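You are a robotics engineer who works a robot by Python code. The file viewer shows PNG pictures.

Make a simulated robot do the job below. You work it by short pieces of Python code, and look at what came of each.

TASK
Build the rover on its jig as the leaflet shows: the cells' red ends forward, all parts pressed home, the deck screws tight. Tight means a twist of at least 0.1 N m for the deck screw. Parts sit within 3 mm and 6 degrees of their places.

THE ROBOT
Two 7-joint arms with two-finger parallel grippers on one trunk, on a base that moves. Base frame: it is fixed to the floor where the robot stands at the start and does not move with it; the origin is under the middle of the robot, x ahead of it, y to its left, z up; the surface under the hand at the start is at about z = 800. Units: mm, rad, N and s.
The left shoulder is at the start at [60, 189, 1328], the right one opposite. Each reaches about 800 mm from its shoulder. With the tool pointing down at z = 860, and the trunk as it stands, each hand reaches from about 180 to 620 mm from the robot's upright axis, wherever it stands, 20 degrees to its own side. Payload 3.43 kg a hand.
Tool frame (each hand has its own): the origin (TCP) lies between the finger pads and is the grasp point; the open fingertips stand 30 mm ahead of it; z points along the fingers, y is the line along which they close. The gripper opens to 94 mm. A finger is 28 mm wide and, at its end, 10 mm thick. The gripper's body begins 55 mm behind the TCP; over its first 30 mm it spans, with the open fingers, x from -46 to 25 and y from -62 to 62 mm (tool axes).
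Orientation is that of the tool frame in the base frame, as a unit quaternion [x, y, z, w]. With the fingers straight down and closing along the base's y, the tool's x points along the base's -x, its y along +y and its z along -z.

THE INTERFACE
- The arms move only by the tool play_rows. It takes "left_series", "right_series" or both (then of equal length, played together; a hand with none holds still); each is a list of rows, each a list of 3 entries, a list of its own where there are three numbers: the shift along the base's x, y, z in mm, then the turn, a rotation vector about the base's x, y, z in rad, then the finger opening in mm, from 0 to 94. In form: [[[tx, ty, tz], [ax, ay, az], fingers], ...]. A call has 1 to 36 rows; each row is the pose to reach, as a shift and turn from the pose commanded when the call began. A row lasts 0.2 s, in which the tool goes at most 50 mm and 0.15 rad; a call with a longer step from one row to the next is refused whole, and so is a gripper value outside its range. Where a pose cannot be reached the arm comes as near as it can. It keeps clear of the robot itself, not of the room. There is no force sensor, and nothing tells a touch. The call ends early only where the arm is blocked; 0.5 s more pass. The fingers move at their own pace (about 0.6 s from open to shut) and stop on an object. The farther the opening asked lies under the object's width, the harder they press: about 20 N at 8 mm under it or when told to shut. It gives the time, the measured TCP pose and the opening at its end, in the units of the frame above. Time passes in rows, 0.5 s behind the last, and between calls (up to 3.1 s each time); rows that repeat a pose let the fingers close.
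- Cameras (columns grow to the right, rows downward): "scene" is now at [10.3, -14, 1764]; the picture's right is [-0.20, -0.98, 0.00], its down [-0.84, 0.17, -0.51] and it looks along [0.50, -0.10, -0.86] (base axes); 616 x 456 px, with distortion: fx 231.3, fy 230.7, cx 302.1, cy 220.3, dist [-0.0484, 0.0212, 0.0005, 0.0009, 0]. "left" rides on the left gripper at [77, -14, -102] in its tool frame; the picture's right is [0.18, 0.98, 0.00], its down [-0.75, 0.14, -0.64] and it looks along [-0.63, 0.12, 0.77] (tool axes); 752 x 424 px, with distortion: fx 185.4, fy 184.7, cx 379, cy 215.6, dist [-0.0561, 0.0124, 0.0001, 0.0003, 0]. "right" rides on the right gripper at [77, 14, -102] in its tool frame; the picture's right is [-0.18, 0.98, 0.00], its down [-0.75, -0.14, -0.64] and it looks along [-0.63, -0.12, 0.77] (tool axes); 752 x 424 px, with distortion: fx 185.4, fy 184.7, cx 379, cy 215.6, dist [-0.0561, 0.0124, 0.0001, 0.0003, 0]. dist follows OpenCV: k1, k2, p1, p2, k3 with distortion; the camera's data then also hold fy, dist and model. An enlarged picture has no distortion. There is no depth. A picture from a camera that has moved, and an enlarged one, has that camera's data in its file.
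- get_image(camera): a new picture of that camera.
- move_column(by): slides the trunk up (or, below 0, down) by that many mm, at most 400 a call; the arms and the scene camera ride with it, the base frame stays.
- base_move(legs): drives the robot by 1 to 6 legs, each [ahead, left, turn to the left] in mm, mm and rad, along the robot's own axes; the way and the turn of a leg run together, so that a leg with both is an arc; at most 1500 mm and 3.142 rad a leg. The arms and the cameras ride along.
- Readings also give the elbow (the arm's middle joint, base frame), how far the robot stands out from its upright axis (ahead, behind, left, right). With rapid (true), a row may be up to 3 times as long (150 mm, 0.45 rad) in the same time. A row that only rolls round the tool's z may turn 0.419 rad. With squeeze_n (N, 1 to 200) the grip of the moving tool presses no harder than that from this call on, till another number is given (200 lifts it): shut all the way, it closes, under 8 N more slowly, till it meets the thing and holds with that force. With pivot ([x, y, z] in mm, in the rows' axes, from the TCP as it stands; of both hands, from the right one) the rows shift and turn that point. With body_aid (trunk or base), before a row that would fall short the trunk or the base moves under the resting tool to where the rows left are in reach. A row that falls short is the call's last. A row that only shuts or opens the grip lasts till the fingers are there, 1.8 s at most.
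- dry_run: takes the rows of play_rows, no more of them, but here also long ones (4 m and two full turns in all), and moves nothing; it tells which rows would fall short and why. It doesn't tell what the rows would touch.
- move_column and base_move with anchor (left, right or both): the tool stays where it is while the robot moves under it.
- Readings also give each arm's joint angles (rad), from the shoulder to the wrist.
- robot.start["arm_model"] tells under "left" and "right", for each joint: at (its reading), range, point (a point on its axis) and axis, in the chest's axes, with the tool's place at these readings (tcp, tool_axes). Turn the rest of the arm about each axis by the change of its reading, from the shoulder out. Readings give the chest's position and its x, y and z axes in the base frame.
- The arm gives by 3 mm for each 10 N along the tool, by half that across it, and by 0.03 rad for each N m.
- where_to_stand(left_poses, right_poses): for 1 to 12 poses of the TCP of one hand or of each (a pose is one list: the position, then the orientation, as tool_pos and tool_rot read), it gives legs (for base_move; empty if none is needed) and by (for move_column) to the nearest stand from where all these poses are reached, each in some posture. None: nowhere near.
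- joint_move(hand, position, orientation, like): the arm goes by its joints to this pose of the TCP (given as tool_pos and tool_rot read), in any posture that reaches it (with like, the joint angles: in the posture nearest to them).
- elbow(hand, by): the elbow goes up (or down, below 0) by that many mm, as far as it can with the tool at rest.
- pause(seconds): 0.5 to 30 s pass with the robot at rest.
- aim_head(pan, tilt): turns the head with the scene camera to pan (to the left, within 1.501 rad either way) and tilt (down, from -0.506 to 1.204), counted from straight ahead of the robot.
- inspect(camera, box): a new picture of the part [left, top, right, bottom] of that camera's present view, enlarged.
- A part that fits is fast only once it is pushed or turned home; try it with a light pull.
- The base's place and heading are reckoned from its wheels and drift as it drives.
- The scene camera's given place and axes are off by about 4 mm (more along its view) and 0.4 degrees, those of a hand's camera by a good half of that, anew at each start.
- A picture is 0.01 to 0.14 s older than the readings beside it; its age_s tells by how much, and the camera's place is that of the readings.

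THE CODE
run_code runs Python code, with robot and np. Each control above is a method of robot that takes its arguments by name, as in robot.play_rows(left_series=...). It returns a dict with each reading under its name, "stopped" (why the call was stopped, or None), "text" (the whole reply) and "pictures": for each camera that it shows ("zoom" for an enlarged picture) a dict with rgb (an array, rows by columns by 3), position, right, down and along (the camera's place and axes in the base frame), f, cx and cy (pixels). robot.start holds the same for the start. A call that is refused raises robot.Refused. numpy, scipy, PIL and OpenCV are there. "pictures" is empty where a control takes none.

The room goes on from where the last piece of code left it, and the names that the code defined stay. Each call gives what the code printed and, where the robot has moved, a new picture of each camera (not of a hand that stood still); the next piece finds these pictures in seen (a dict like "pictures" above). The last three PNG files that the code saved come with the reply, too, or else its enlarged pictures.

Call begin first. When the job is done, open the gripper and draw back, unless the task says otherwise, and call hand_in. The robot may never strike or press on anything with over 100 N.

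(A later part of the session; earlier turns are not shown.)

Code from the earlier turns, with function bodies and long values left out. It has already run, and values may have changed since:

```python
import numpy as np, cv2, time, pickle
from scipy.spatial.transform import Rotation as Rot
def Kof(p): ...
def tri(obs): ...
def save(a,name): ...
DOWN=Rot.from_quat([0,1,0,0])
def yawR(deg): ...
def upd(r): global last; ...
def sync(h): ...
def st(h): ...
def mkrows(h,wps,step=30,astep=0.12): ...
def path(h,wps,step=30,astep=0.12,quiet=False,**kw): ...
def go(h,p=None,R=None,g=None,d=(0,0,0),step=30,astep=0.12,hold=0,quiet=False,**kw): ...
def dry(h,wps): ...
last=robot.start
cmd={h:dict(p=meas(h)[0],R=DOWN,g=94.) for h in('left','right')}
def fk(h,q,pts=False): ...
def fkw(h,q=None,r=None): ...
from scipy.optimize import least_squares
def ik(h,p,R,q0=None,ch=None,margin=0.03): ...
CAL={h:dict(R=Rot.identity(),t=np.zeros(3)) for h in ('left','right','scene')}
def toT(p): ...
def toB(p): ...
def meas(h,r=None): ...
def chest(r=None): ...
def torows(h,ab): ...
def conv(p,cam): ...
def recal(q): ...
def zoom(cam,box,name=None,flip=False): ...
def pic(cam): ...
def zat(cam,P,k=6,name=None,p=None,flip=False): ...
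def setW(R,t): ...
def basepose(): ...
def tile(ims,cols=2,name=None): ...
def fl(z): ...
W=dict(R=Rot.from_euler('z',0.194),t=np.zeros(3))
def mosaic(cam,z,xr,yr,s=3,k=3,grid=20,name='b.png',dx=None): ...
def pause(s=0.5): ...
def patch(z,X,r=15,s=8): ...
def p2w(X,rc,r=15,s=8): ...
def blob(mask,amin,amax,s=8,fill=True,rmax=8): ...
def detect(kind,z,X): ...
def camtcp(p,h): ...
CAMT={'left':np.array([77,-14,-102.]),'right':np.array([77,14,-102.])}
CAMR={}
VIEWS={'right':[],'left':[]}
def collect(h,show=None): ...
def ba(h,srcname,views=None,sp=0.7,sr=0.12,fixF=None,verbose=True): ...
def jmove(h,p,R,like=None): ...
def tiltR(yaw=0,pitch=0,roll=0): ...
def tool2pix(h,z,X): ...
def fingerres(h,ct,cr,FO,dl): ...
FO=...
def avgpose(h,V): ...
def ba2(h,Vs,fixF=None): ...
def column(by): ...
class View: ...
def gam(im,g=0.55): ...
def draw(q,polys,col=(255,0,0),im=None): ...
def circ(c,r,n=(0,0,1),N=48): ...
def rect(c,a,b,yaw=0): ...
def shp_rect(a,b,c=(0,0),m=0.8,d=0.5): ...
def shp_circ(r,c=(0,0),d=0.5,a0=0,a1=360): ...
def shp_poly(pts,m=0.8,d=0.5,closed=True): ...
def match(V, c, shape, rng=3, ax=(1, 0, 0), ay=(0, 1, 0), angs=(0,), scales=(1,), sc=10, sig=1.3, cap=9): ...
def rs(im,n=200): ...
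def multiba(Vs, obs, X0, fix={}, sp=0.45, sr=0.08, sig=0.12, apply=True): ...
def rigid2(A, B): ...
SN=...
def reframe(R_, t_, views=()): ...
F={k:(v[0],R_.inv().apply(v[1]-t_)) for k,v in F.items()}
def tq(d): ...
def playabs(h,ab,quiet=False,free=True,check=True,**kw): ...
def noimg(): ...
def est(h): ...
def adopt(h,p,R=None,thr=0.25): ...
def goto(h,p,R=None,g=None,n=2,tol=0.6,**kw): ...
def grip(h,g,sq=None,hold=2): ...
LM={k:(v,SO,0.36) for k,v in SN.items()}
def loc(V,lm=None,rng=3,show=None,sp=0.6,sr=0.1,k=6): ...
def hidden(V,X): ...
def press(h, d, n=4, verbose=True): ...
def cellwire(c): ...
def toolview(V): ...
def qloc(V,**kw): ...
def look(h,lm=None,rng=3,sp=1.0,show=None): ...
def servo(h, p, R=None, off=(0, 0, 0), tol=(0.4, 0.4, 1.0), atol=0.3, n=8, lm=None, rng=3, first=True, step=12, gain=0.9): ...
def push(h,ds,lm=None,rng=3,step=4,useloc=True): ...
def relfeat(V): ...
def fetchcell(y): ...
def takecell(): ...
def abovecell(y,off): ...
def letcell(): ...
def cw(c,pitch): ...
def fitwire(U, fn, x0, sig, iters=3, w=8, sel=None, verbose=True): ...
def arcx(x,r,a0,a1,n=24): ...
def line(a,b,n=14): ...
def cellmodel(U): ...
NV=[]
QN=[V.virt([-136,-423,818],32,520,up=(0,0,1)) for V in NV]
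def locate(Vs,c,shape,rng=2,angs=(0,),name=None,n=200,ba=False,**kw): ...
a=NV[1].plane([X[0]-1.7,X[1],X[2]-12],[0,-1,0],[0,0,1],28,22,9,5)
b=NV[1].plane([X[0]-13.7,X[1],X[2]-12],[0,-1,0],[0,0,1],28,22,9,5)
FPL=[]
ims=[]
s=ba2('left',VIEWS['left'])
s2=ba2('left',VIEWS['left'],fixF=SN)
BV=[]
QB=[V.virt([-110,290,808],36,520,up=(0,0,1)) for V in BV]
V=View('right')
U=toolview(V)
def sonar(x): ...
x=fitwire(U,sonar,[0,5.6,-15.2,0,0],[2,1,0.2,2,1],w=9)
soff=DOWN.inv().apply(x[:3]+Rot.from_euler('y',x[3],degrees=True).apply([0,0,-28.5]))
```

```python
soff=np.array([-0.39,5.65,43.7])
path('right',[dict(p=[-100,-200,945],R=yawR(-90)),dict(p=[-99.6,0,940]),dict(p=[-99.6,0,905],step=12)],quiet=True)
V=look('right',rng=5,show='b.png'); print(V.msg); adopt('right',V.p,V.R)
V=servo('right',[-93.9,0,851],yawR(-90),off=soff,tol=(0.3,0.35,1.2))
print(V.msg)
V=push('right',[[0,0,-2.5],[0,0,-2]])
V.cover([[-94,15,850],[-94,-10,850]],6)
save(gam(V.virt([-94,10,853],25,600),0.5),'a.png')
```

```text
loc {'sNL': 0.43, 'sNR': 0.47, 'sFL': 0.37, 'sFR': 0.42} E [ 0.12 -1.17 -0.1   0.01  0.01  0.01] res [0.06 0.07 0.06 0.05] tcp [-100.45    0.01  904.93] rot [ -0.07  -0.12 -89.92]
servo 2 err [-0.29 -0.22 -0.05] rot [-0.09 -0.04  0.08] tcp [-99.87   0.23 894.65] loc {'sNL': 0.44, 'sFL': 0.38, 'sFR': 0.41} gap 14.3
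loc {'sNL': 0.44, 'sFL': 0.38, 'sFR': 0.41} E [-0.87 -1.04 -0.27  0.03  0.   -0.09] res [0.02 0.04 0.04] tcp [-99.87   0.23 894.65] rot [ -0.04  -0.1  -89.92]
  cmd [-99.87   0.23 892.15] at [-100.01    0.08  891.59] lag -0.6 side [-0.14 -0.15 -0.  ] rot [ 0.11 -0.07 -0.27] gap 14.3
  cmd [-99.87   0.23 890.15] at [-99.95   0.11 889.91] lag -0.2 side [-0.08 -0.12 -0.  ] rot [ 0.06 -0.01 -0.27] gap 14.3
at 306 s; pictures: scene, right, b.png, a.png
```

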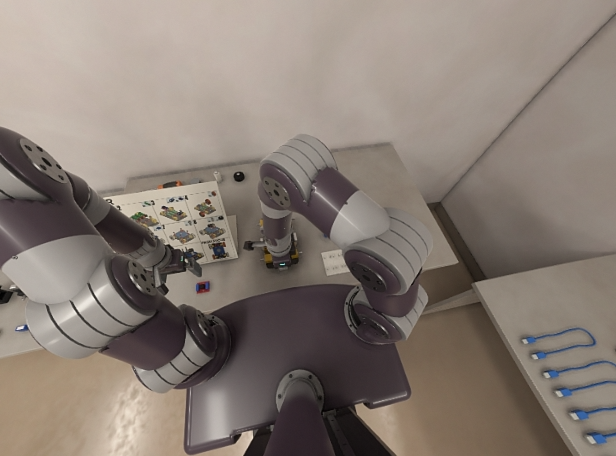

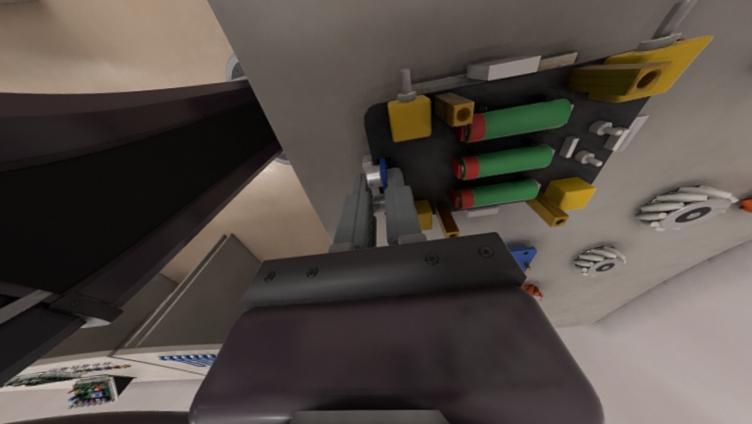

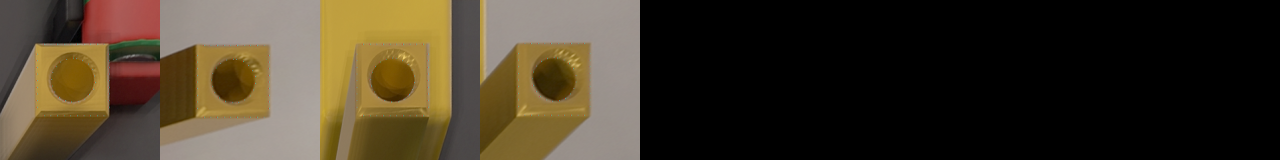

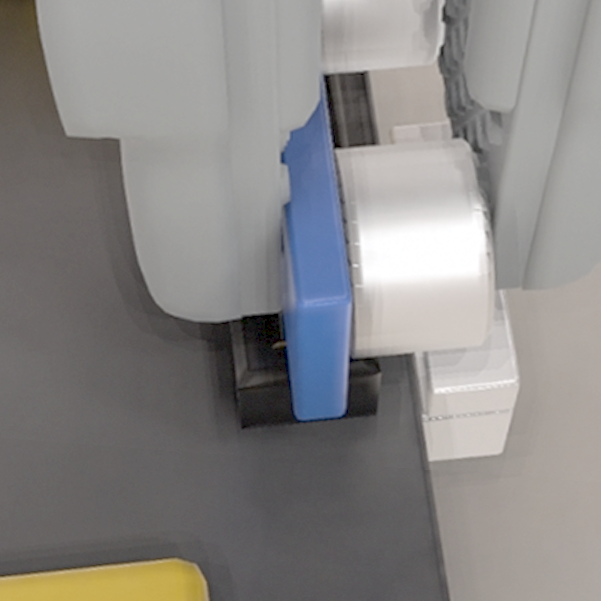

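```python
V=push('right',[[0,0,-2.5],[0,0,-2.5],[0,0,-2.5],[0,0,-2.5],[0,0,-2]])
V.cover([[-94,15,850],[-94,-10,850]],6); V.cover([V.p+[5,20,-15],V.p+[5,20,-35]],6); U=toolview(V)
x=fitwire(U,sonar,[0.4,5.44,-15.2,0,0],[0.3,1,2,2,1],w=9); print('board bottom',V.p[2]+x[2]-20)
save(gam(V.virt([-94,10,853],25,600),0.5),'a.png')
```

```text
cmd [-99.87   0.23 887.65] at [-99.93   0.14 887.83] lag 0.2 side [-0.06 -0.1  -0.  ] rot [ 0.08  0.05 -0.41] gap 14.3
  cmd [-99.87   0.23 885.15] at [-99.52   0.38 886.31] lag 1.2 side [ 0.35  0.15 -0.  ] rot [ 0.05  0.06 -0.44] gap 14.3
  cmd [-99.87   0.23 882.65] at [-99.44   0.28 885.87] lag 3.2 side [ 0.43  0.05 -0.  ] rot [ 0.12 -0.08 -0.43] gap 14.3
  cmd [-99.87   0.23 880.15] at [-98.65  -0.13 884.91] lag 4.8 side [ 1.22 -0.36 -0.  ] rot [ 0.08 -0.29  0.07] gap 14.3
  cmd [-99.87   0.23 878.15] at [-98.65  -0.13 884.89] lag 6.7 side [ 1.22 -0.37 -0.  ] rot [ 0.1  -0.31  0.07] gap 14.3
fit [  0.4    5.   -14.78   0.26   2.04] n 50 med px 0.42
board bottom 850.1091752511437
at 311 s; pictures: scene, right, a.png
```

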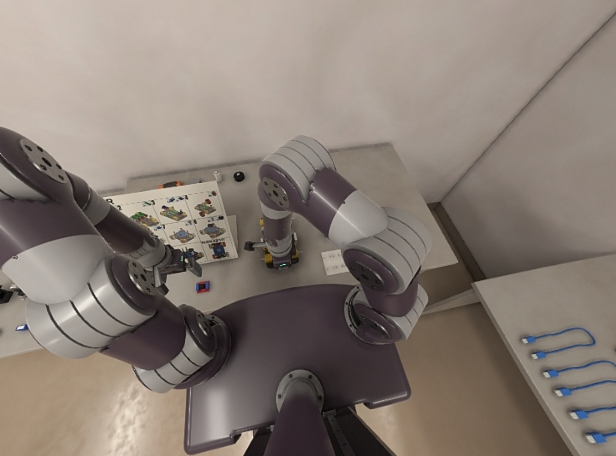

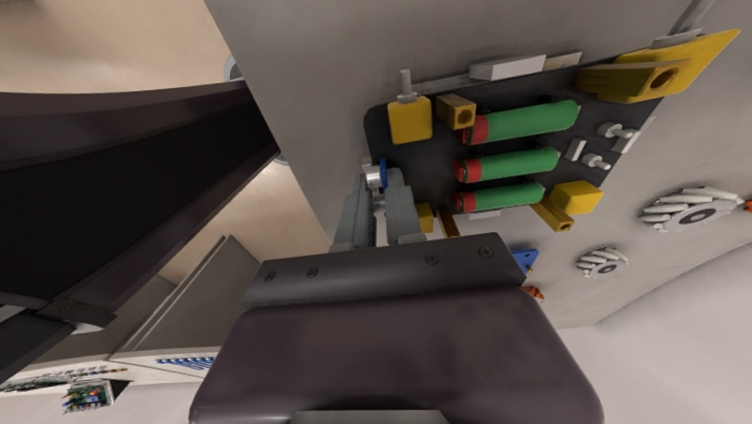

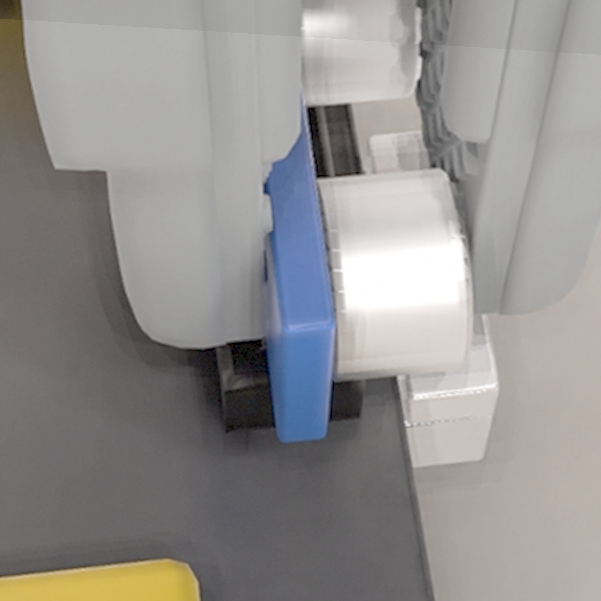

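```python
def freeloc(V):
    E=qloc(V,sp=3,sr=2.0,rng=4); print('   rel tcp',V.p,'rot',np.degrees((V.R*V.R0.inv()).as_rotvec()),'reading',V.p0,V.msg.split('res')[1].split('tcp')[0])
V=View('right'); freeloc(V)
for d in (3,3,1.5,1.5,1.0):
    go('right',d=[0,0,d],quiet=True,check=False,free=False); V=View('right'); print(cmd['right']['p'][2],end=''); freeloc(V)
go('right',d=[0,0,-7],quiet=True,check=False,free=False,step=2); V=View('right'); print(cmd['right']['p'][2],end=''); freeloc(V)
noimg()
```

```text
rel tcp [-99.06   0.27 884.71] rot [ 0.15 -0.19 -0.43] reading [-99.94   0.51 884.31]  [0.] 
881.1503284854912   rel tcp [-99.02   0.25 884.72] rot [ 0.14 -0.19 -0.43] reading [-99.9    0.49 884.31]  [0.] 
884.1503284854912   rel tcp [-99.35   0.45 885.79] rot [ 0.02  0.05 -0.7 ] reading [-99.66  -0.43 886.4 ]  [0. 0. 0.] 
885.6503284854912   rel tcp [-99.41   0.47 885.79] rot [ 0.06 -0.06 -0.54] reading [-99.45  -0.82 886.12]  [0. 0. 0.] 
887.1503284854912   rel tcp [-99.38   0.45 885.8 ] rot [ 0.05 -0.07 -0.57] reading [-99.37  -0.9  886.18]  [0. 0. 0.] 
888.1503284854912   rel tcp [-99.6    0.54 886.2 ] rot [ 0.06 -0.4  -0.56] reading [-97.96  -0.37 887.36]  [0.01 0.01 0.  ] 
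881.1503284854912   rel tcp [-99.06   0.31 885.06] rot [ 0.15 -0.18 -0.19] reading [-100.59   -0.55  884.73]  [0.]
at 318 s; pictures: scene, n.png
```

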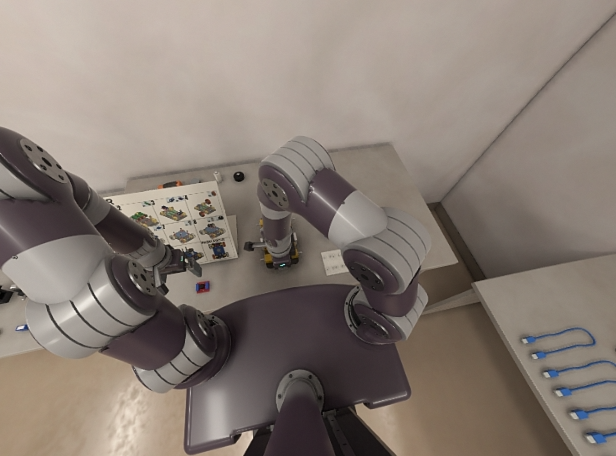

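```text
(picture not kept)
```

```python
go('right',d=[0.3,0.2,4],quiet=True,check=False,free=False,step=2)
grip('right',28)
go('right',d=[0,0,25],step=8,free=False,quiet=True)
go('right',d=[0,0,20],g=94,quiet=True)
SV2=[]
for p_,yaw in [([-85,20,925],-80),([-20,-15,925],0),([-85,-20,925],80)]:
    go('right',p=p_,R=yawR(yaw),g=94,astep=0.14,quiet=True); V=look('right',rng=4); V.area(866,(-110,-85),(-24,24),6); SV2.append(V); print(V.msg)
X,ms=locate(SV2,[-94,0,870.3],shp_rect(3.6,43.6),angs=np.arange(-3,3.1,0.25))
print('stand front top edge / bottom', tri([(QN[0],(145,195)),(QN[2],(1421-1042,362))]), tri([(QN[0],(191,461)),(QN[2],(1353-1042,113))]))
tile([gam(V.virt([-97,0,858],34,500),0.6) for V in SV2],3,'a.png')
```

```text
right gap 27.9
loc {'sNL': 0.41, 'sNR': 0.47, 'sFL': 0.37} E [ 0.04  0.23  0.06  0.   -0.03 -0.3 ] res [0.13 0.04 0.1 ] tcp [-83.99  19.85 924.8 ] rot [ -0.15   0.32 -80.49]
loc {'sNL': 0.42, 'sNR': 0.42, 'sFL': 0.2, 'sFR': 0.39} E [ 0.16 -0.58 -0.04  0.04  0.04 -0.52] res [0.1  0.01 0.11] tcp [-20.   -13.92 926.3 ] rot [-0.03  0.   -0.67]
loc {'sNL': 0.42, 'sNR': 0.42, 'sFR': 0.41} E [-0.56  0.34  0.67  0.04 -0.02 -0.41] res [0.1  0.17 0.05] tcp [-84.66 -19.79 925.49] rot [ 0.09  0.24 79.33]
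X [-94.07   0.03 872.3 ] res [0.15 0.34 0.31] ang [-0.25, -0.25, -0.25] scale [1.0, 1.0, 1.0] score [0.4, 0.45, 0.49]
stand front top edge / bottom (array([-123.74, -437.1 ,  810.63]), array([0.36, 0.36])) (array([-123.59, -401.43,  810.47]), array([0.17, 0.17]))
at 330 s; pictures: scene, right, a.png
```

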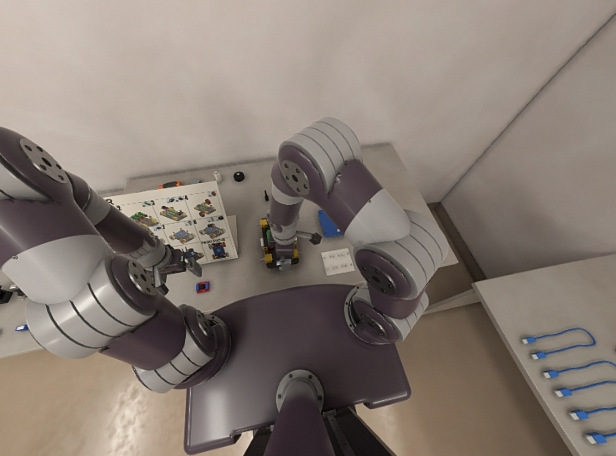

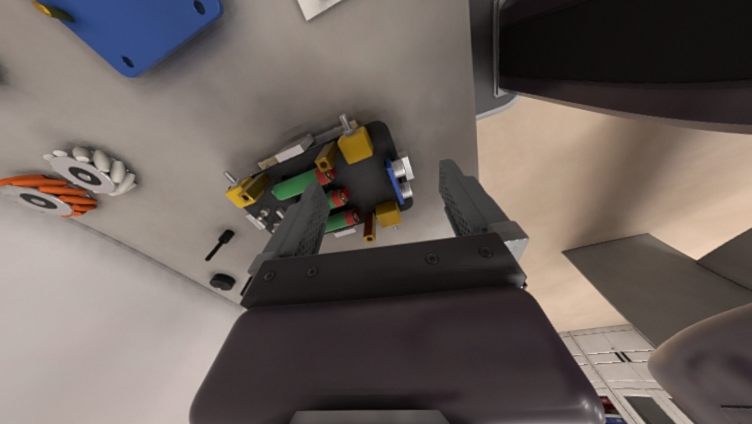

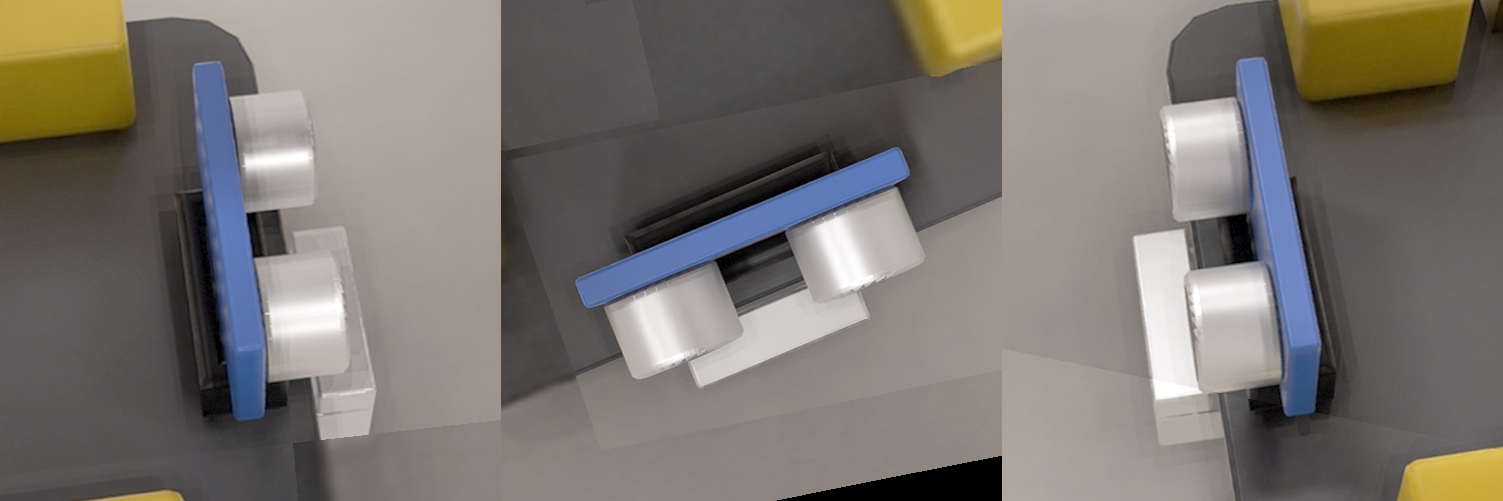

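```python
lib13=r'''
def lmobs(V,lm=None,rng=4,ang=(0,)):
    lm=lm or LM; o={}
    for key,(X,shape,thr) in lm.items():
        r=np.abs(shape[:,:2]).max()
        if not V.sees(circ(X,r),2) or hidden(V,X): continue
        V.cover([X],6,m=90); P,a,s_,sco,im=match(V,X,shape,rng,angs=ang)
        if sco>thr: o[key]=P
    return o
def refit(Vs,lm=None,rng=4,moved=True,fitz=False):
    lm=lm or LM; obs=[lmobs(V,lm,rng) for V in Vs]
    D=[{k:(lambda v:v/np.linalg.norm(v))(V.R.inv().apply(P-V.o)) for k,P in o.items()} for V,o in zip(Vs,obs)]; oc=[V.R.inv().apply(V.o-V.p) for V in Vs]
    def f(x,det=False):
        Rr=Rot.from_euler('z',x[0]*0.01); t=np.array([x[1],x[2],x[3]]); E=x[4:].reshape(-1,6); res=[]
        for V,d,e,o_ in zip(Vs,D,E,oc):
            R=Rot.from_rotvec(e[3:]*0.01)*V.R0; o=V.p0+e[:3]+R.apply(o_)
            for k,v in d.items(): res.append(np.cross(Rr.apply(lm[k][0])+t-o,R.apply(v)))
        res=np.array(res)
        if det: return np.linalg.norm(res,axis=1)
        return np.r_[res.ravel()/0.1,(E[:,:3]/0.6).ravel(),(E[:,3:]*0.573/0.09).ravel(),x[3]/(3 if fitz else 0.01),x[:3]/20]
    s=least_squares(f,np.zeros(4+6*len(Vs)),loss='soft_l1',f_scale=1.5); x=s.x
    for V,e in zip(Vs,x[4:].reshape(-1,6)): V.settcp(V.p0+e[:3],Rot.from_rotvec(e[3:]*0.01)*V.R0)
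    print('refit yaw',round(x[0]*0.573,2),'t',x[1:4],'res',f(x,True),[list(o) for o in obs])
    R_,t_=Rot.from_euler('z',x[0]*0.01),x[1:4].copy(); reframe(R_,t_,Vs)
    if moved:
        for k in OBJ: OBJ[k]=R_.inv().apply(OBJ[k]-t_)
'''
open('lib13.py','w').write(lib13); exec(lib13)
OBJ={k:v[1].copy() for k,v in F.items() if k not in SN}; OBJ['board']=np.array([-110,290,808.])
refit(SV2)
X,ms=locate(SV2,[-94,0,871.5],shp_rect(3.6,43.6),angs=np.arange(-2,2.1,0.25),name='a.png',n=500)
```

```text
refit yaw 0.51 t [ 0.08  0.43 -0.  ] res [0.06 0.07 0.02 0.05 0.03 0.06 0.03 0.08 0.05] [['sNL', 'sNR', 'sFL'], ['sNL', 'sNR', 'sFR'], ['sNL', 'sNR', 'sFR']]
X [-94.07   0.24 871.76] res [0.12 0.18 0.29] ang [-0.5, -0.5, -0.5] scale [1.0, 1.0, 1.0] score [0.4, 0.45, 0.5]
at 330 s; pictures: a.png
```

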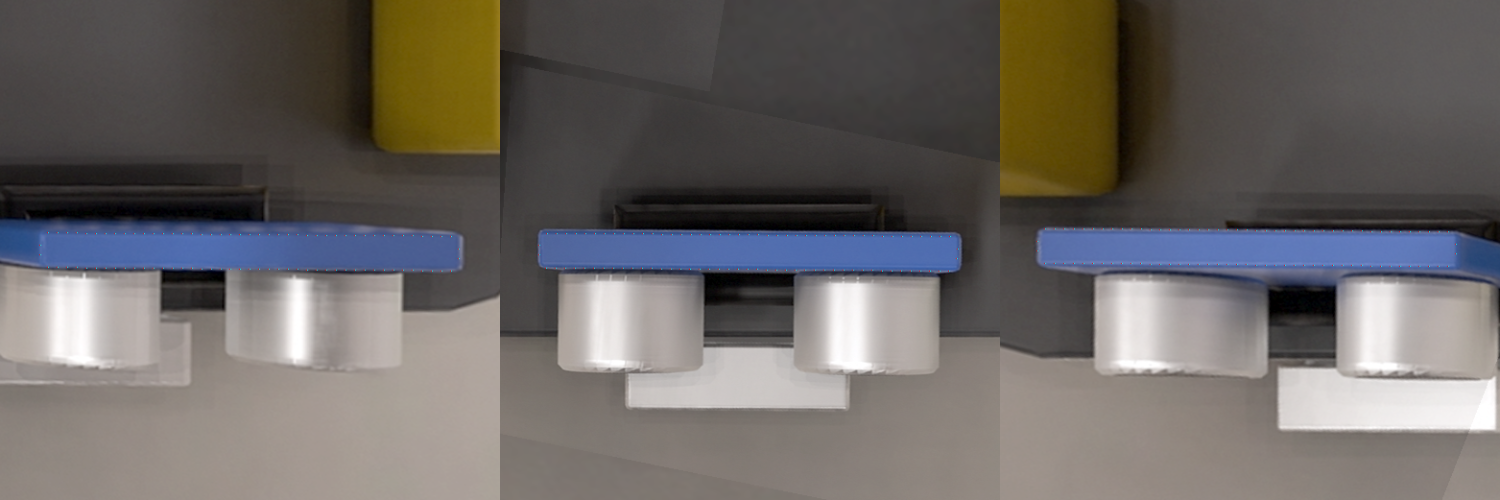

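```python
X,ms=locate(SV2,[-94,0,871],shp_rect(4,44),angs=(-0.5,))
X0,ms=locate(NV,[-131.3,-419.2,832],shp_rect(4,44),angs=(0,)) if False else (None,None)
go('right',p=[-100,-15,930],R=yawR(0),astep=0.14,quiet=True)
try:
    go('right',p=[-135,-15,905],quiet=True)
except RuntimeError: go('right',p=[-120,-15,905],quiet=True)
V=look('right',rng=4); print(V.msg); V.cover([[-96,0,850],[-96,0,868]],6)
a=gam(V.plane([-96,0,858],[0,-1,0],[0,0,1],26,20,12,2),0.4)
b=gam(V.plane([-100,0,848],[0,-1,0],[0,0,1],26,20,12,2),0.4)
tile([a,b],2,'a.png')
```

```text
X [-93.98   0.09 871.85] res [0.04 0.06 0.09] ang [-0.5, -0.5, -0.5] scale [1.0, 1.0, 1.0] score [0.39, 0.4, 0.5]
DRY: right hand would fall short: row 2 (row 2: the arm would meet the robot's body; short by 13.0 mm and 0.0 rad; the last pose is in reach with the trunk moved by 50.0 mm; with body_aid the robot looks for a place from which the rows are in reach)
loc: nothing {}
Traceback (most recent call last):
  File "code59", line 7, in <module>
    V=look('right',rng=4); print(V.msg); V.cover([[-96,0,850],[-96,0,868]],6)
RuntimeError: no landmarks
at 333 s; pictures: scene, right
```

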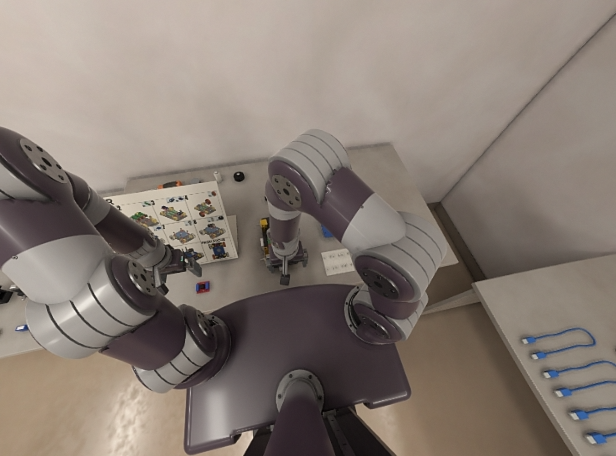

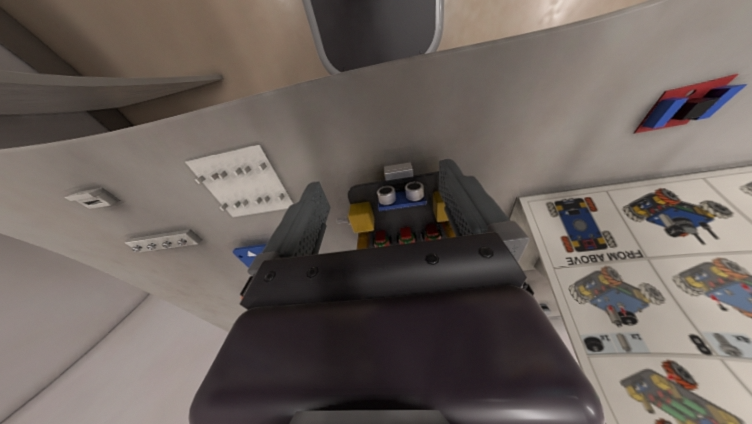

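```python
LS2={'s':(np.array([-94,0.1,871.85]),shp_rect(4,44),0.25)}
V=look('right',lm=LS2); print(V.msg); V.cover([[-96,0,850],[-96,0,868]],6)
a=gam(V.plane([-96,0,858],[0,-1,0],[0,0,1],26,20,12,2),0.4)
b=gam(V.plane([-100,0,848],[0,-1,0],[0,0,1],26,20,12,2),0.4)
tile([a,b],2,'a.png')
```

```text
loc {'s': 0.45} E [-0.64 -0.26 -0.48 -0.    0.01  0.  ] res [0.01] tcp [-120.16  -15.32  905.51] rot [-0.2   0.13 -0.14]
at 334 s; pictures: scene, a.png
```

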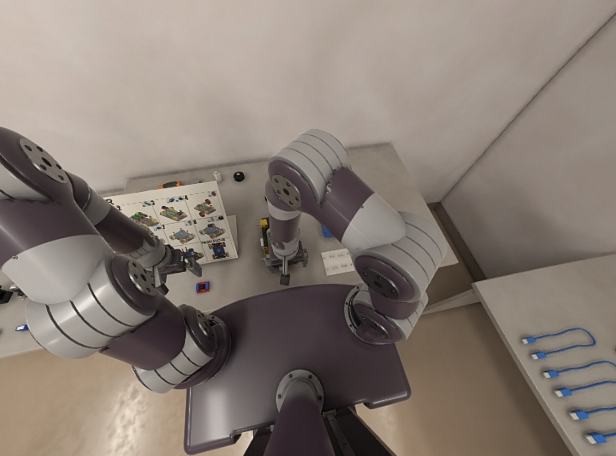

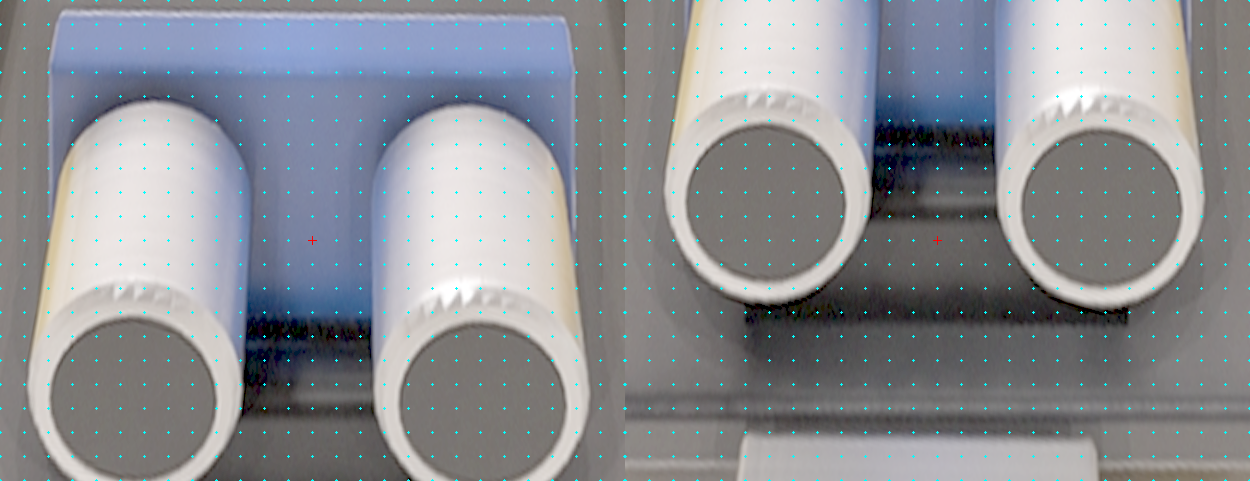

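```python
path('right',[dict(d=[0,0,35]),dict(p=[70,-15,935])],quiet=True)
PV=[]
for p_,yaw in [([70,-15,930],0),([76,-15,925],80),([76,15,925],-80)]:
    go('right',p=p_,R=yawR(yaw),g=94,astep=0.14,quiet=True); V=look('right',rng=4); V.area(852,(55,97),(-20,20),6); PV.append(V); print(V.msg)
for y in (12,-12):
    locate(PV,[76,y,859],shp_circ(1.9)); locate(PV,[76,y,849],shp_circ(4.3))
locate(PV,[58.5,0,849],shp_rect(4,16)); locate(PV,[93.5,0,849],shp_rect(4,16))
tile([gam(V.virt([76,0,852],28,500),0.7) for V in PV],3,'a.png')
path('right',[dict(d=[0,0,40]),dict(p=[0,-250,1000],R=DOWN)],quiet=True)
print(chest()[0])
```

```text
loc {'sFL': 0.44, 'sFR': 0.48} E [-0.46  1.1   0.37  0.    0.01  0.03] res [0.04 0.03] tcp [ 70.47 -14.92 932.77] rot [-0.26  0.2  -0.07]
loc {'sNL': 0.45, 'sNR': 0.49, 'sFL': 0.48, 'sFR': 0.48} E [-0.41  1.15 -0.23 -0.02 -0.03 -0.05] res [0.07 0.05 0.02 0.06] tcp [ 76.11 -14.02 925.73] rot [-0.21  0.42 79.86]
loc {'sNL': 0.41, 'sNR': 0.26, 'sFL': 0.47, 'sFR': 0.48} E [0.02 1.31 0.44 0.01 0.02 0.05] res [0.04 0.06 0.02] tcp [ 77.22  16.47 925.85] rot [ -0.16   0.31 -80.25]
X [ 75.98  12.03 858.81] res [0.04 0.06 0.04] ang [0.0, 0.0, 0.0] scale [1.0, 1.0, 1.0] score [0.65, 0.64, 0.63]
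X [ 75.93  12.13 848.16] res [0.06 0.21 0.15] ang [0.0, 0.0, 0.0] scale [1.0, 1.0, 1.0] score [0.46, 0.46, 0.44]
X [ 75.95 -12.02 858.83] res [0.04 0.03 0.01] ang [0.0, 0.0, 0.0] scale [1.0, 1.0, 1.0] score [0.65, 0.64, 0.61]
X [ 75.92 -12.07 848.59] res [0.28 0.13 0.18] ang [0.0, 0.0, 0.0] scale [1.0, 1.0, 1.0] score [0.46, 0.46, 0.42]
X [ 57.93  -0.02 848.29] res [0.04 0.05 0.03] ang [0.0, 0.0, 0.0] scale [1.0, 1.0, 1.0] score [0.69, 0.67, 0.65]
X [ 94.04  -0.02 848.21] res [0.05 0.04 0.02] ang [0.0, 0.0, 0.0] scale [1.0, 1.0, 1.0] score [0.68, 0.67, 0.69]
[-388.43   10.23 1171.6 ]
at 348 s; pictures: scene, right, a.png
```

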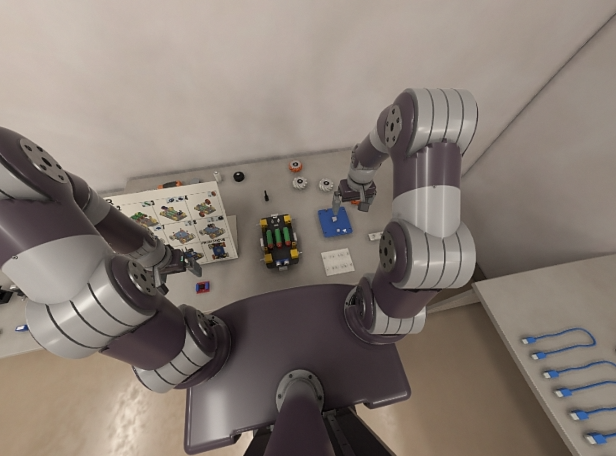

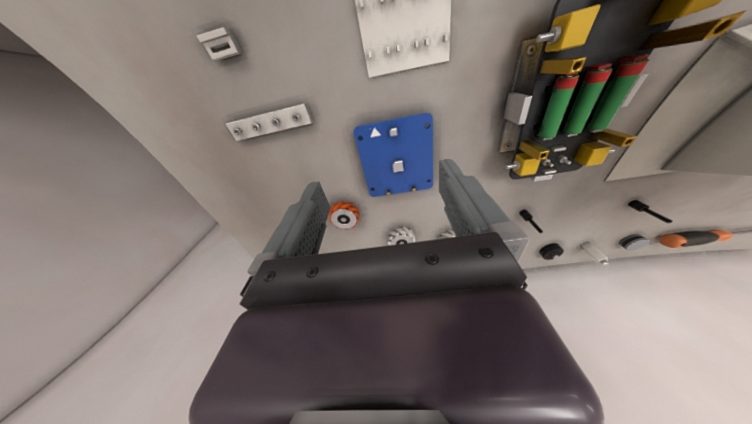

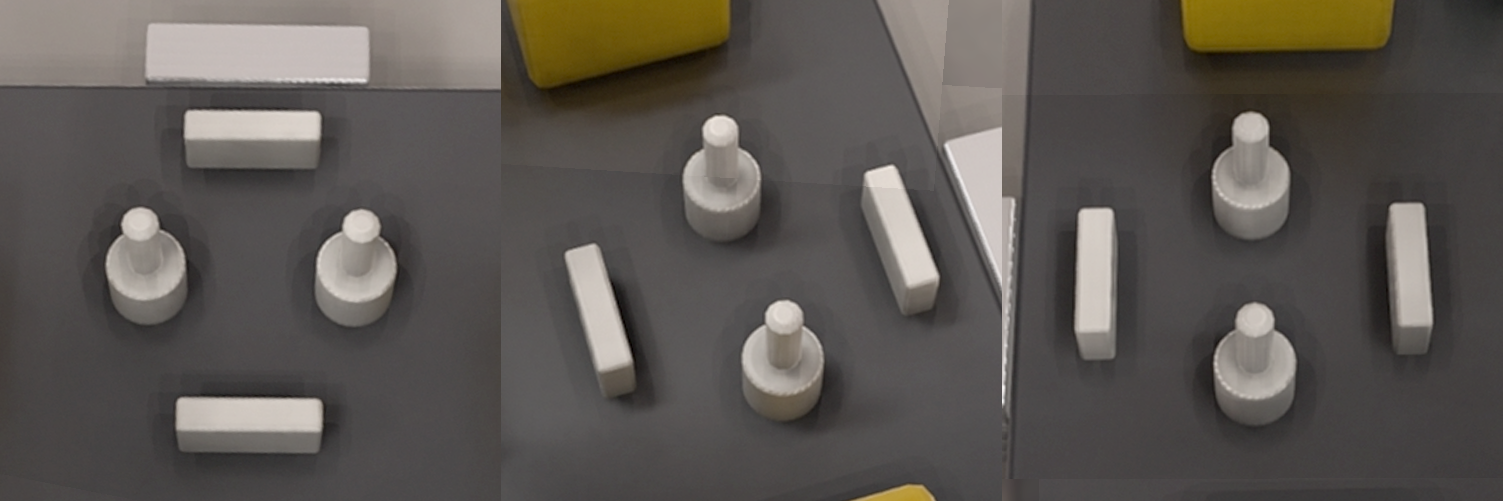

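```python
go('right',d=[0,0,60],quiet=True); go('left',d=[0,0,60],quiet=True)
column(-70)
print(last['left_joint angles'])
b=OBJ['board']; BV=[]
for p_,yaw in [(b+[0,14,100],0),(b+[0,0,92],75),(b+[0,14,100],0),(b+[0,0,92],-55)]:
    go('left',p=p_,R=yawR(yaw),g=94,astep=0.14,quiet=True); V=View('left'); V.area(808,(b[0]-25,b[0]+25),(b[1]-25,b[1]+25),6); BV.append(V); print(V.p,last['left_joint angles'])
go('left',p=b+[0,0,100],R=DOWN,quiet=True)
BV=[BV[0],BV[1],BV[3]]
X,ms=locate(BV,[b[0]-3,b[1],816],shp_rect(14,14),rng=6,angs=np.arange(-3,3.1,0.5))
tile([gam(V.at([X[0],X[1],802],28,9),0.7) for V in BV],3,'a.png')
```

```text
None [-388.41    8.89 1100.2 ] [-106.68  301.91  949.9 ] [   0.17 -248.86  988.5 ]
[0.459, 0.105, 0.281, 2.37, -0.007, 0.38, -0.452]
[-108.95  304.72  909.47] [0.473, 0.209, 0.365, 2.342, 0.016, 0.229, -0.482]
[-108.83  289.92  900.35] [0.421, 0.227, 0.386, 2.356, 0.024, 0.173, 0.876]
[-108.14  304.64  908.56] [0.473, 0.197, 0.396, 2.323, 0.023, 0.227, -0.482]
[-108.29  289.9   898.85] [0.417, 0.201, 0.438, 2.321, 0.009, 0.188, -1.374]
X [-110.79  286.63  814.46] res [0.28 0.26 0.49] ang [0.5, 0.0, 0.0] scale [1.0, 1.0, 1.0] score [0.32, 0.4, 0.34]
at 363 s; pictures: scene, right, left, a.png
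```

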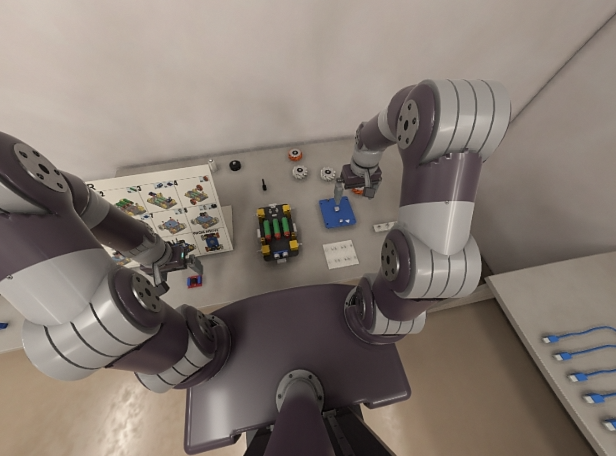

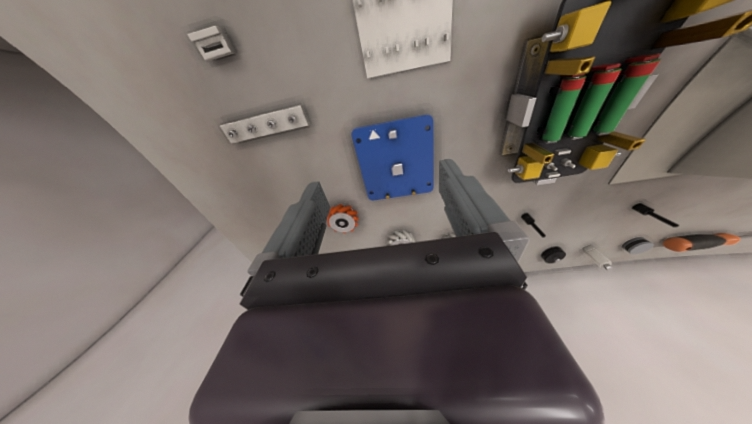

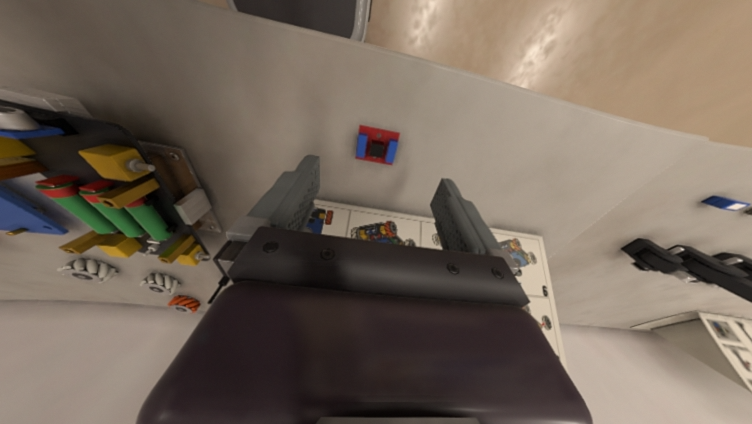

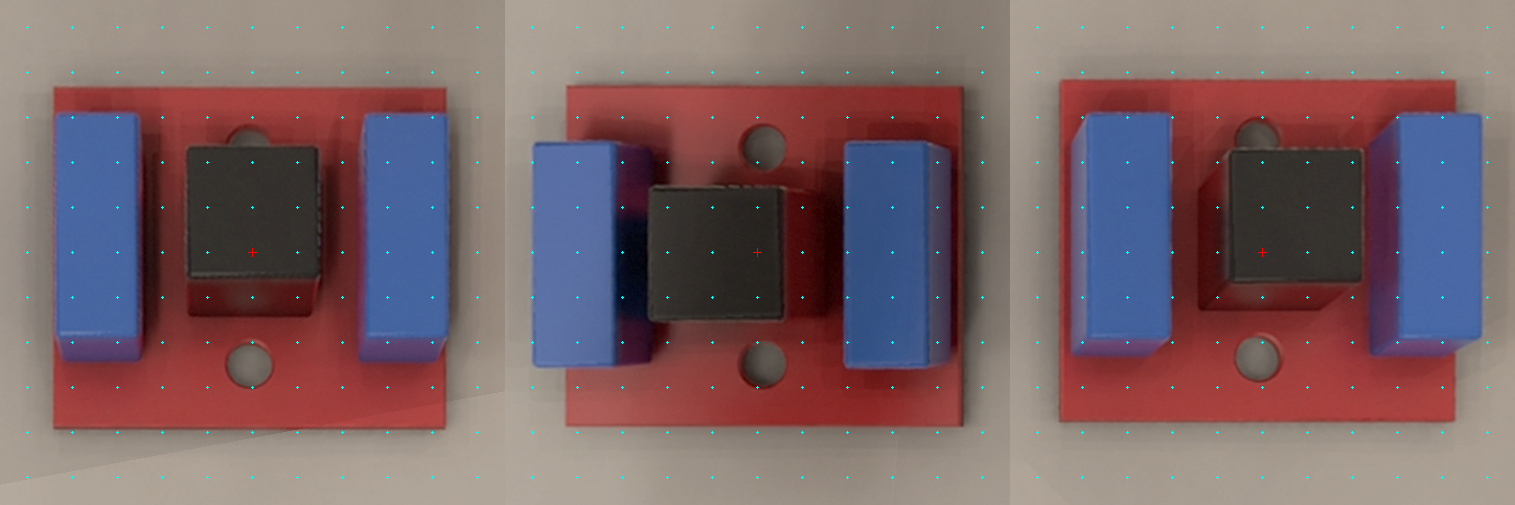

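```python
BRD=np.vstack([shp_poly([(-19,-22),(-19,22)],closed=False),shp_circ(2.6,(-12,0)),shp_poly([(-19,-22),(-12,-22)],closed=False),shp_poly([(-19,22),(-12,22)],closed=False)])
X,ms=locate(BV,[-111.1,286.5,801.8],np.vstack([shp_rect(38,44),shp_circ(2.6,(-12,0))]),rng=2,angs=np.arange(-1,1.1,0.25))
LB={'b':(X,BRD,0.2),'hs':(X+[0,0,12.8],shp_rect(14,14),0.25)}
go('left',g=56,hold=2,quiet=True)
V=servo('left',[X[0],X[1],855],DOWN,lm=LB,tol=(0.7,0.7,2),atol=0.4)
go('left',d=[0,0,838-V.p[2]],step=8,free=False,quiet=True)
V=look('left',lm=LB); print(V.msg); adopt('left',V.p)
go('left',p=[X[0],X[1],X[2]+32.3],free=False,quiet=True)
V=look('left',lm=LB); print(V.msg); zg=X[2]-V.p[2]
g=grip('left',0)
go('left',d=[0,0,30],step=8)
V=View('left'); V.cover([V.p+[x,y,-30] for x in (-18,10) for y in (-20,20)],6); U=toolview(V)
P,a,s_,sco,im=match(U,[0,0,zg],BRD,3,angs=np.arange(-2,2.1,0.25),scales=(0.99,0.995,1,1.005,1.01)); print(P,a,s_,sco)
P2,a2,s2,sco2,im2=match(U,[0,0,zg+12.8],shp_rect(14,14),3); print(P2,sco2)
tile([im,gam(U.virt([0,0,-28],30,600,up=(1,0,0)),0.7)],2,'a.png')
```

```text
X [-110.84  286.79  800.79] res [0.19 0.35 0.53] ang [0.0, 0.0, 0.0] scale [1.0, 1.0, 1.0] score [0.44, 0.35, 0.41]
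servo 1 err [-0.32  0.04 -1.15] rot [-0.24 -0.04  0.05] tcp [-111.16  286.83  853.85] loc {'b': 0.47, 'hs': 0.41} gap 55.6
loc {'b': 0.48, 'hs': 0.39} E [-0.03  0.58 -0.6   0.01 -0.02 -0.  ] res [0.32 0.36] tcp [-110.04  285.56  837.5 ] rot [-0.17 -0.05  0.14]
loc {'b': 0.48, 'hs': 0.42} E [-0.42  0.41 -0.9  -0.   -0.02  0.  ] res [0.3  0.39] tcp [-110.48  286.88  835.06] rot [-0.26 -0.    0.08]
left gap 40.8
left meas [-110.56  287.61  864.6 ] err [0.28 0.82 1.51] roterr(deg) [-0.09  0.19  0.13] gap 40.8 stopped None t 371.5
[ -0.7   -0.1  -34.27] -0.25 1 0.4550290107727051
[  0.42  -0.06 -21.47] 0.41809865832328796
at 372 s; pictures: scene, left, a.png
```

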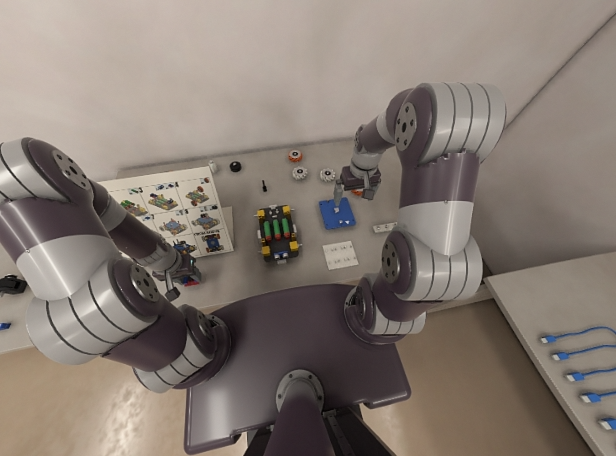

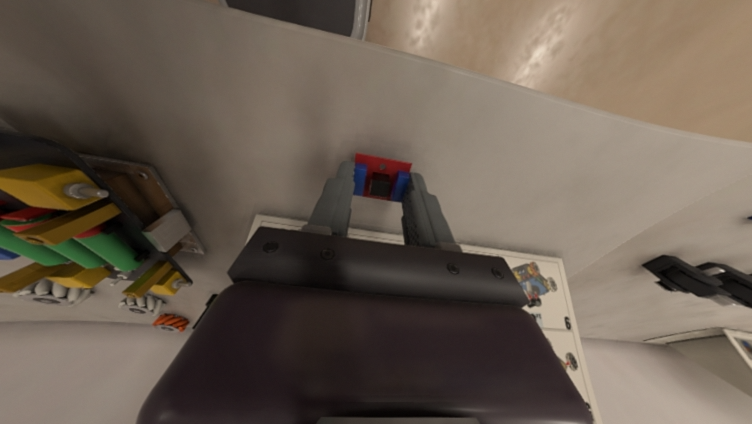

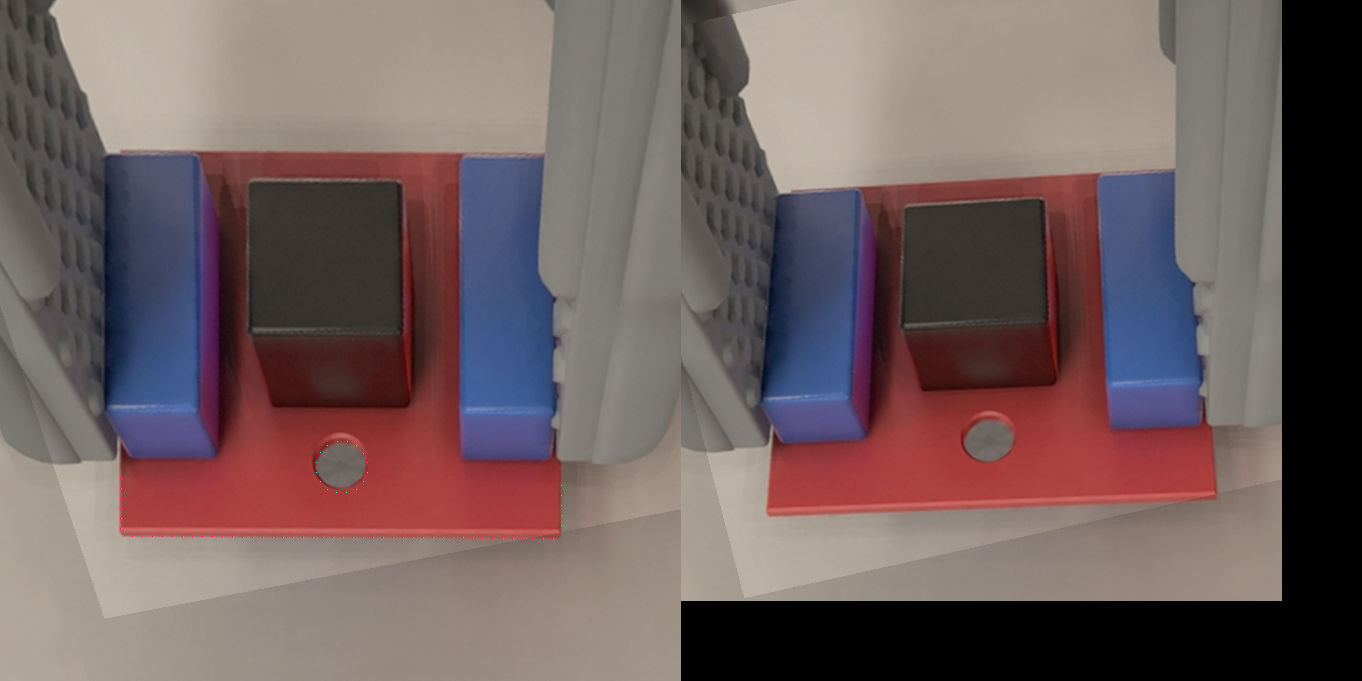

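```python
def arcz(c,r,a0,a1,n=20):
    t=np.radians(np.linspace(a0,a1,n)); return np.array(c,float)+np.c_[r*np.cos(t),r*np.sin(t),0*t]
def board(x):
    c=x[:3]; R=Rot.from_euler('yz',[x[3],x[4]],degrees=True); hs=x[5]; th=x[6]
    L=[line([-19,-22,-th],[-19,22,-th]),line([19,-12,0],[19,12,0]),line([-19,22,0],[-12,22,0],6),line([-19,-22,0],[-12,-22,0],6),arcz([-12,0,0],x[7],100,260),arcz([-12,0,-th],x[7]-0.1,-60,60),
       line([-7,-7,0],[-7,7,0]),line([7,-6,hs],[7,6,hs]),line([-6,6.9,hs],[6,6.9,hs]),line([-12,12.5,0],[-12,20.5,0],6),line([-12,-12.5,0],[-12,-20.5,0],6)]
    return [R.apply(P)+c for P in L]
x=fitwire(U,board,[-0.5,-0.1,-33.2,0,-0.25,13,1.6,2.65],[2,1,2,1,1,1,0.5,0.3],w=7)
save(draw(U.virt([0,0,-28],30,700,up=(1,0,0)),board(x),(255,255,0)),'a.png')
```

```text
fit [ -0.    -0.09 -34.13   1.08  -0.27  12.99   2.13   2.74] n 112 med px 0.16
at 372 s; pictures: a.png
```

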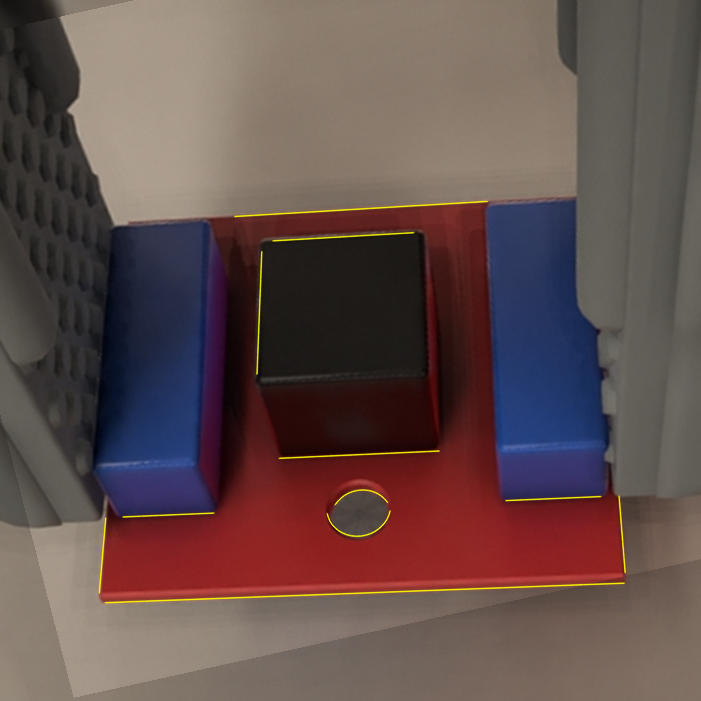

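```python
boff=DOWN.inv().apply([-0.35,-0.1,-35.5])
path('left',[dict(d=[0,0,85]),dict(p=[-90,100,950],R=DOWN),dict(p=[0,20,950],R=yawR(45))],quiet=True,astep=0.14)
path('left',[dict(p=[76,0,945],R=yawR(90.3)),dict(p=[76,0,910],step=12)],quiet=True,astep=0.14)
V=look('left',rng=5); print(V.msg); adopt('left',V.p,V.R)
V=servo('left',[76,0,862],yawR(90.3),off=boff,tol=(0.3,0.3,1.0))
V.cover([[76,-12,860]],6); a=gam(V.virt([76,-8,862],18,500),0.6)
V=push('left',[[0,0,-2],[0,0,-2],[0,0,-2]])
V.cover([[76,-12,860]],6)
tile([a,gam(V.virt([76,-8,858],18,500),0.6)],2,'a.png')
```

```text
loc {'sNL': 0.41, 'sNR': 0.45, 'sFL': 0.27, 'sFR': 0.45} E [-1.79 -0.18 -1.36  0.   -0.02  0.1 ] res [0.06 0.03 0.05] tcp [ 75.23   3.71 912.42] rot [ 0.24  0.15 90.19]
servo 0 err [-0.12  0.17 -0.32] rot [ 0.   -0.23 -0.05] tcp [ 75.63   0.51 897.18] loc {'sNR': 0.45, 'sFR': 0.45} gap 40.9
  cmd [ 75.63   0.51 895.18] at [ 75.63   0.32 894.52] lag -0.7 side [ 0.   -0.19 -0.  ] rot [-0.04  0.03 -0.04] gap 40.9
  cmd [ 75.63   0.51 893.18] at [ 75.22   0.54 892.73] lag -0.4 side [-0.41  0.02 -0.  ] rot [0.09 0.05 0.01] gap 40.9
  cmd [ 75.63   0.51 891.18] at [ 74.86   0.05 890.1 ] lag -1.1 side [-0.77 -0.46 -0.  ] rot [-0.01 -0.01 -0.09] gap 40.9
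at 384 s; pictures: scene, left, a.png
```

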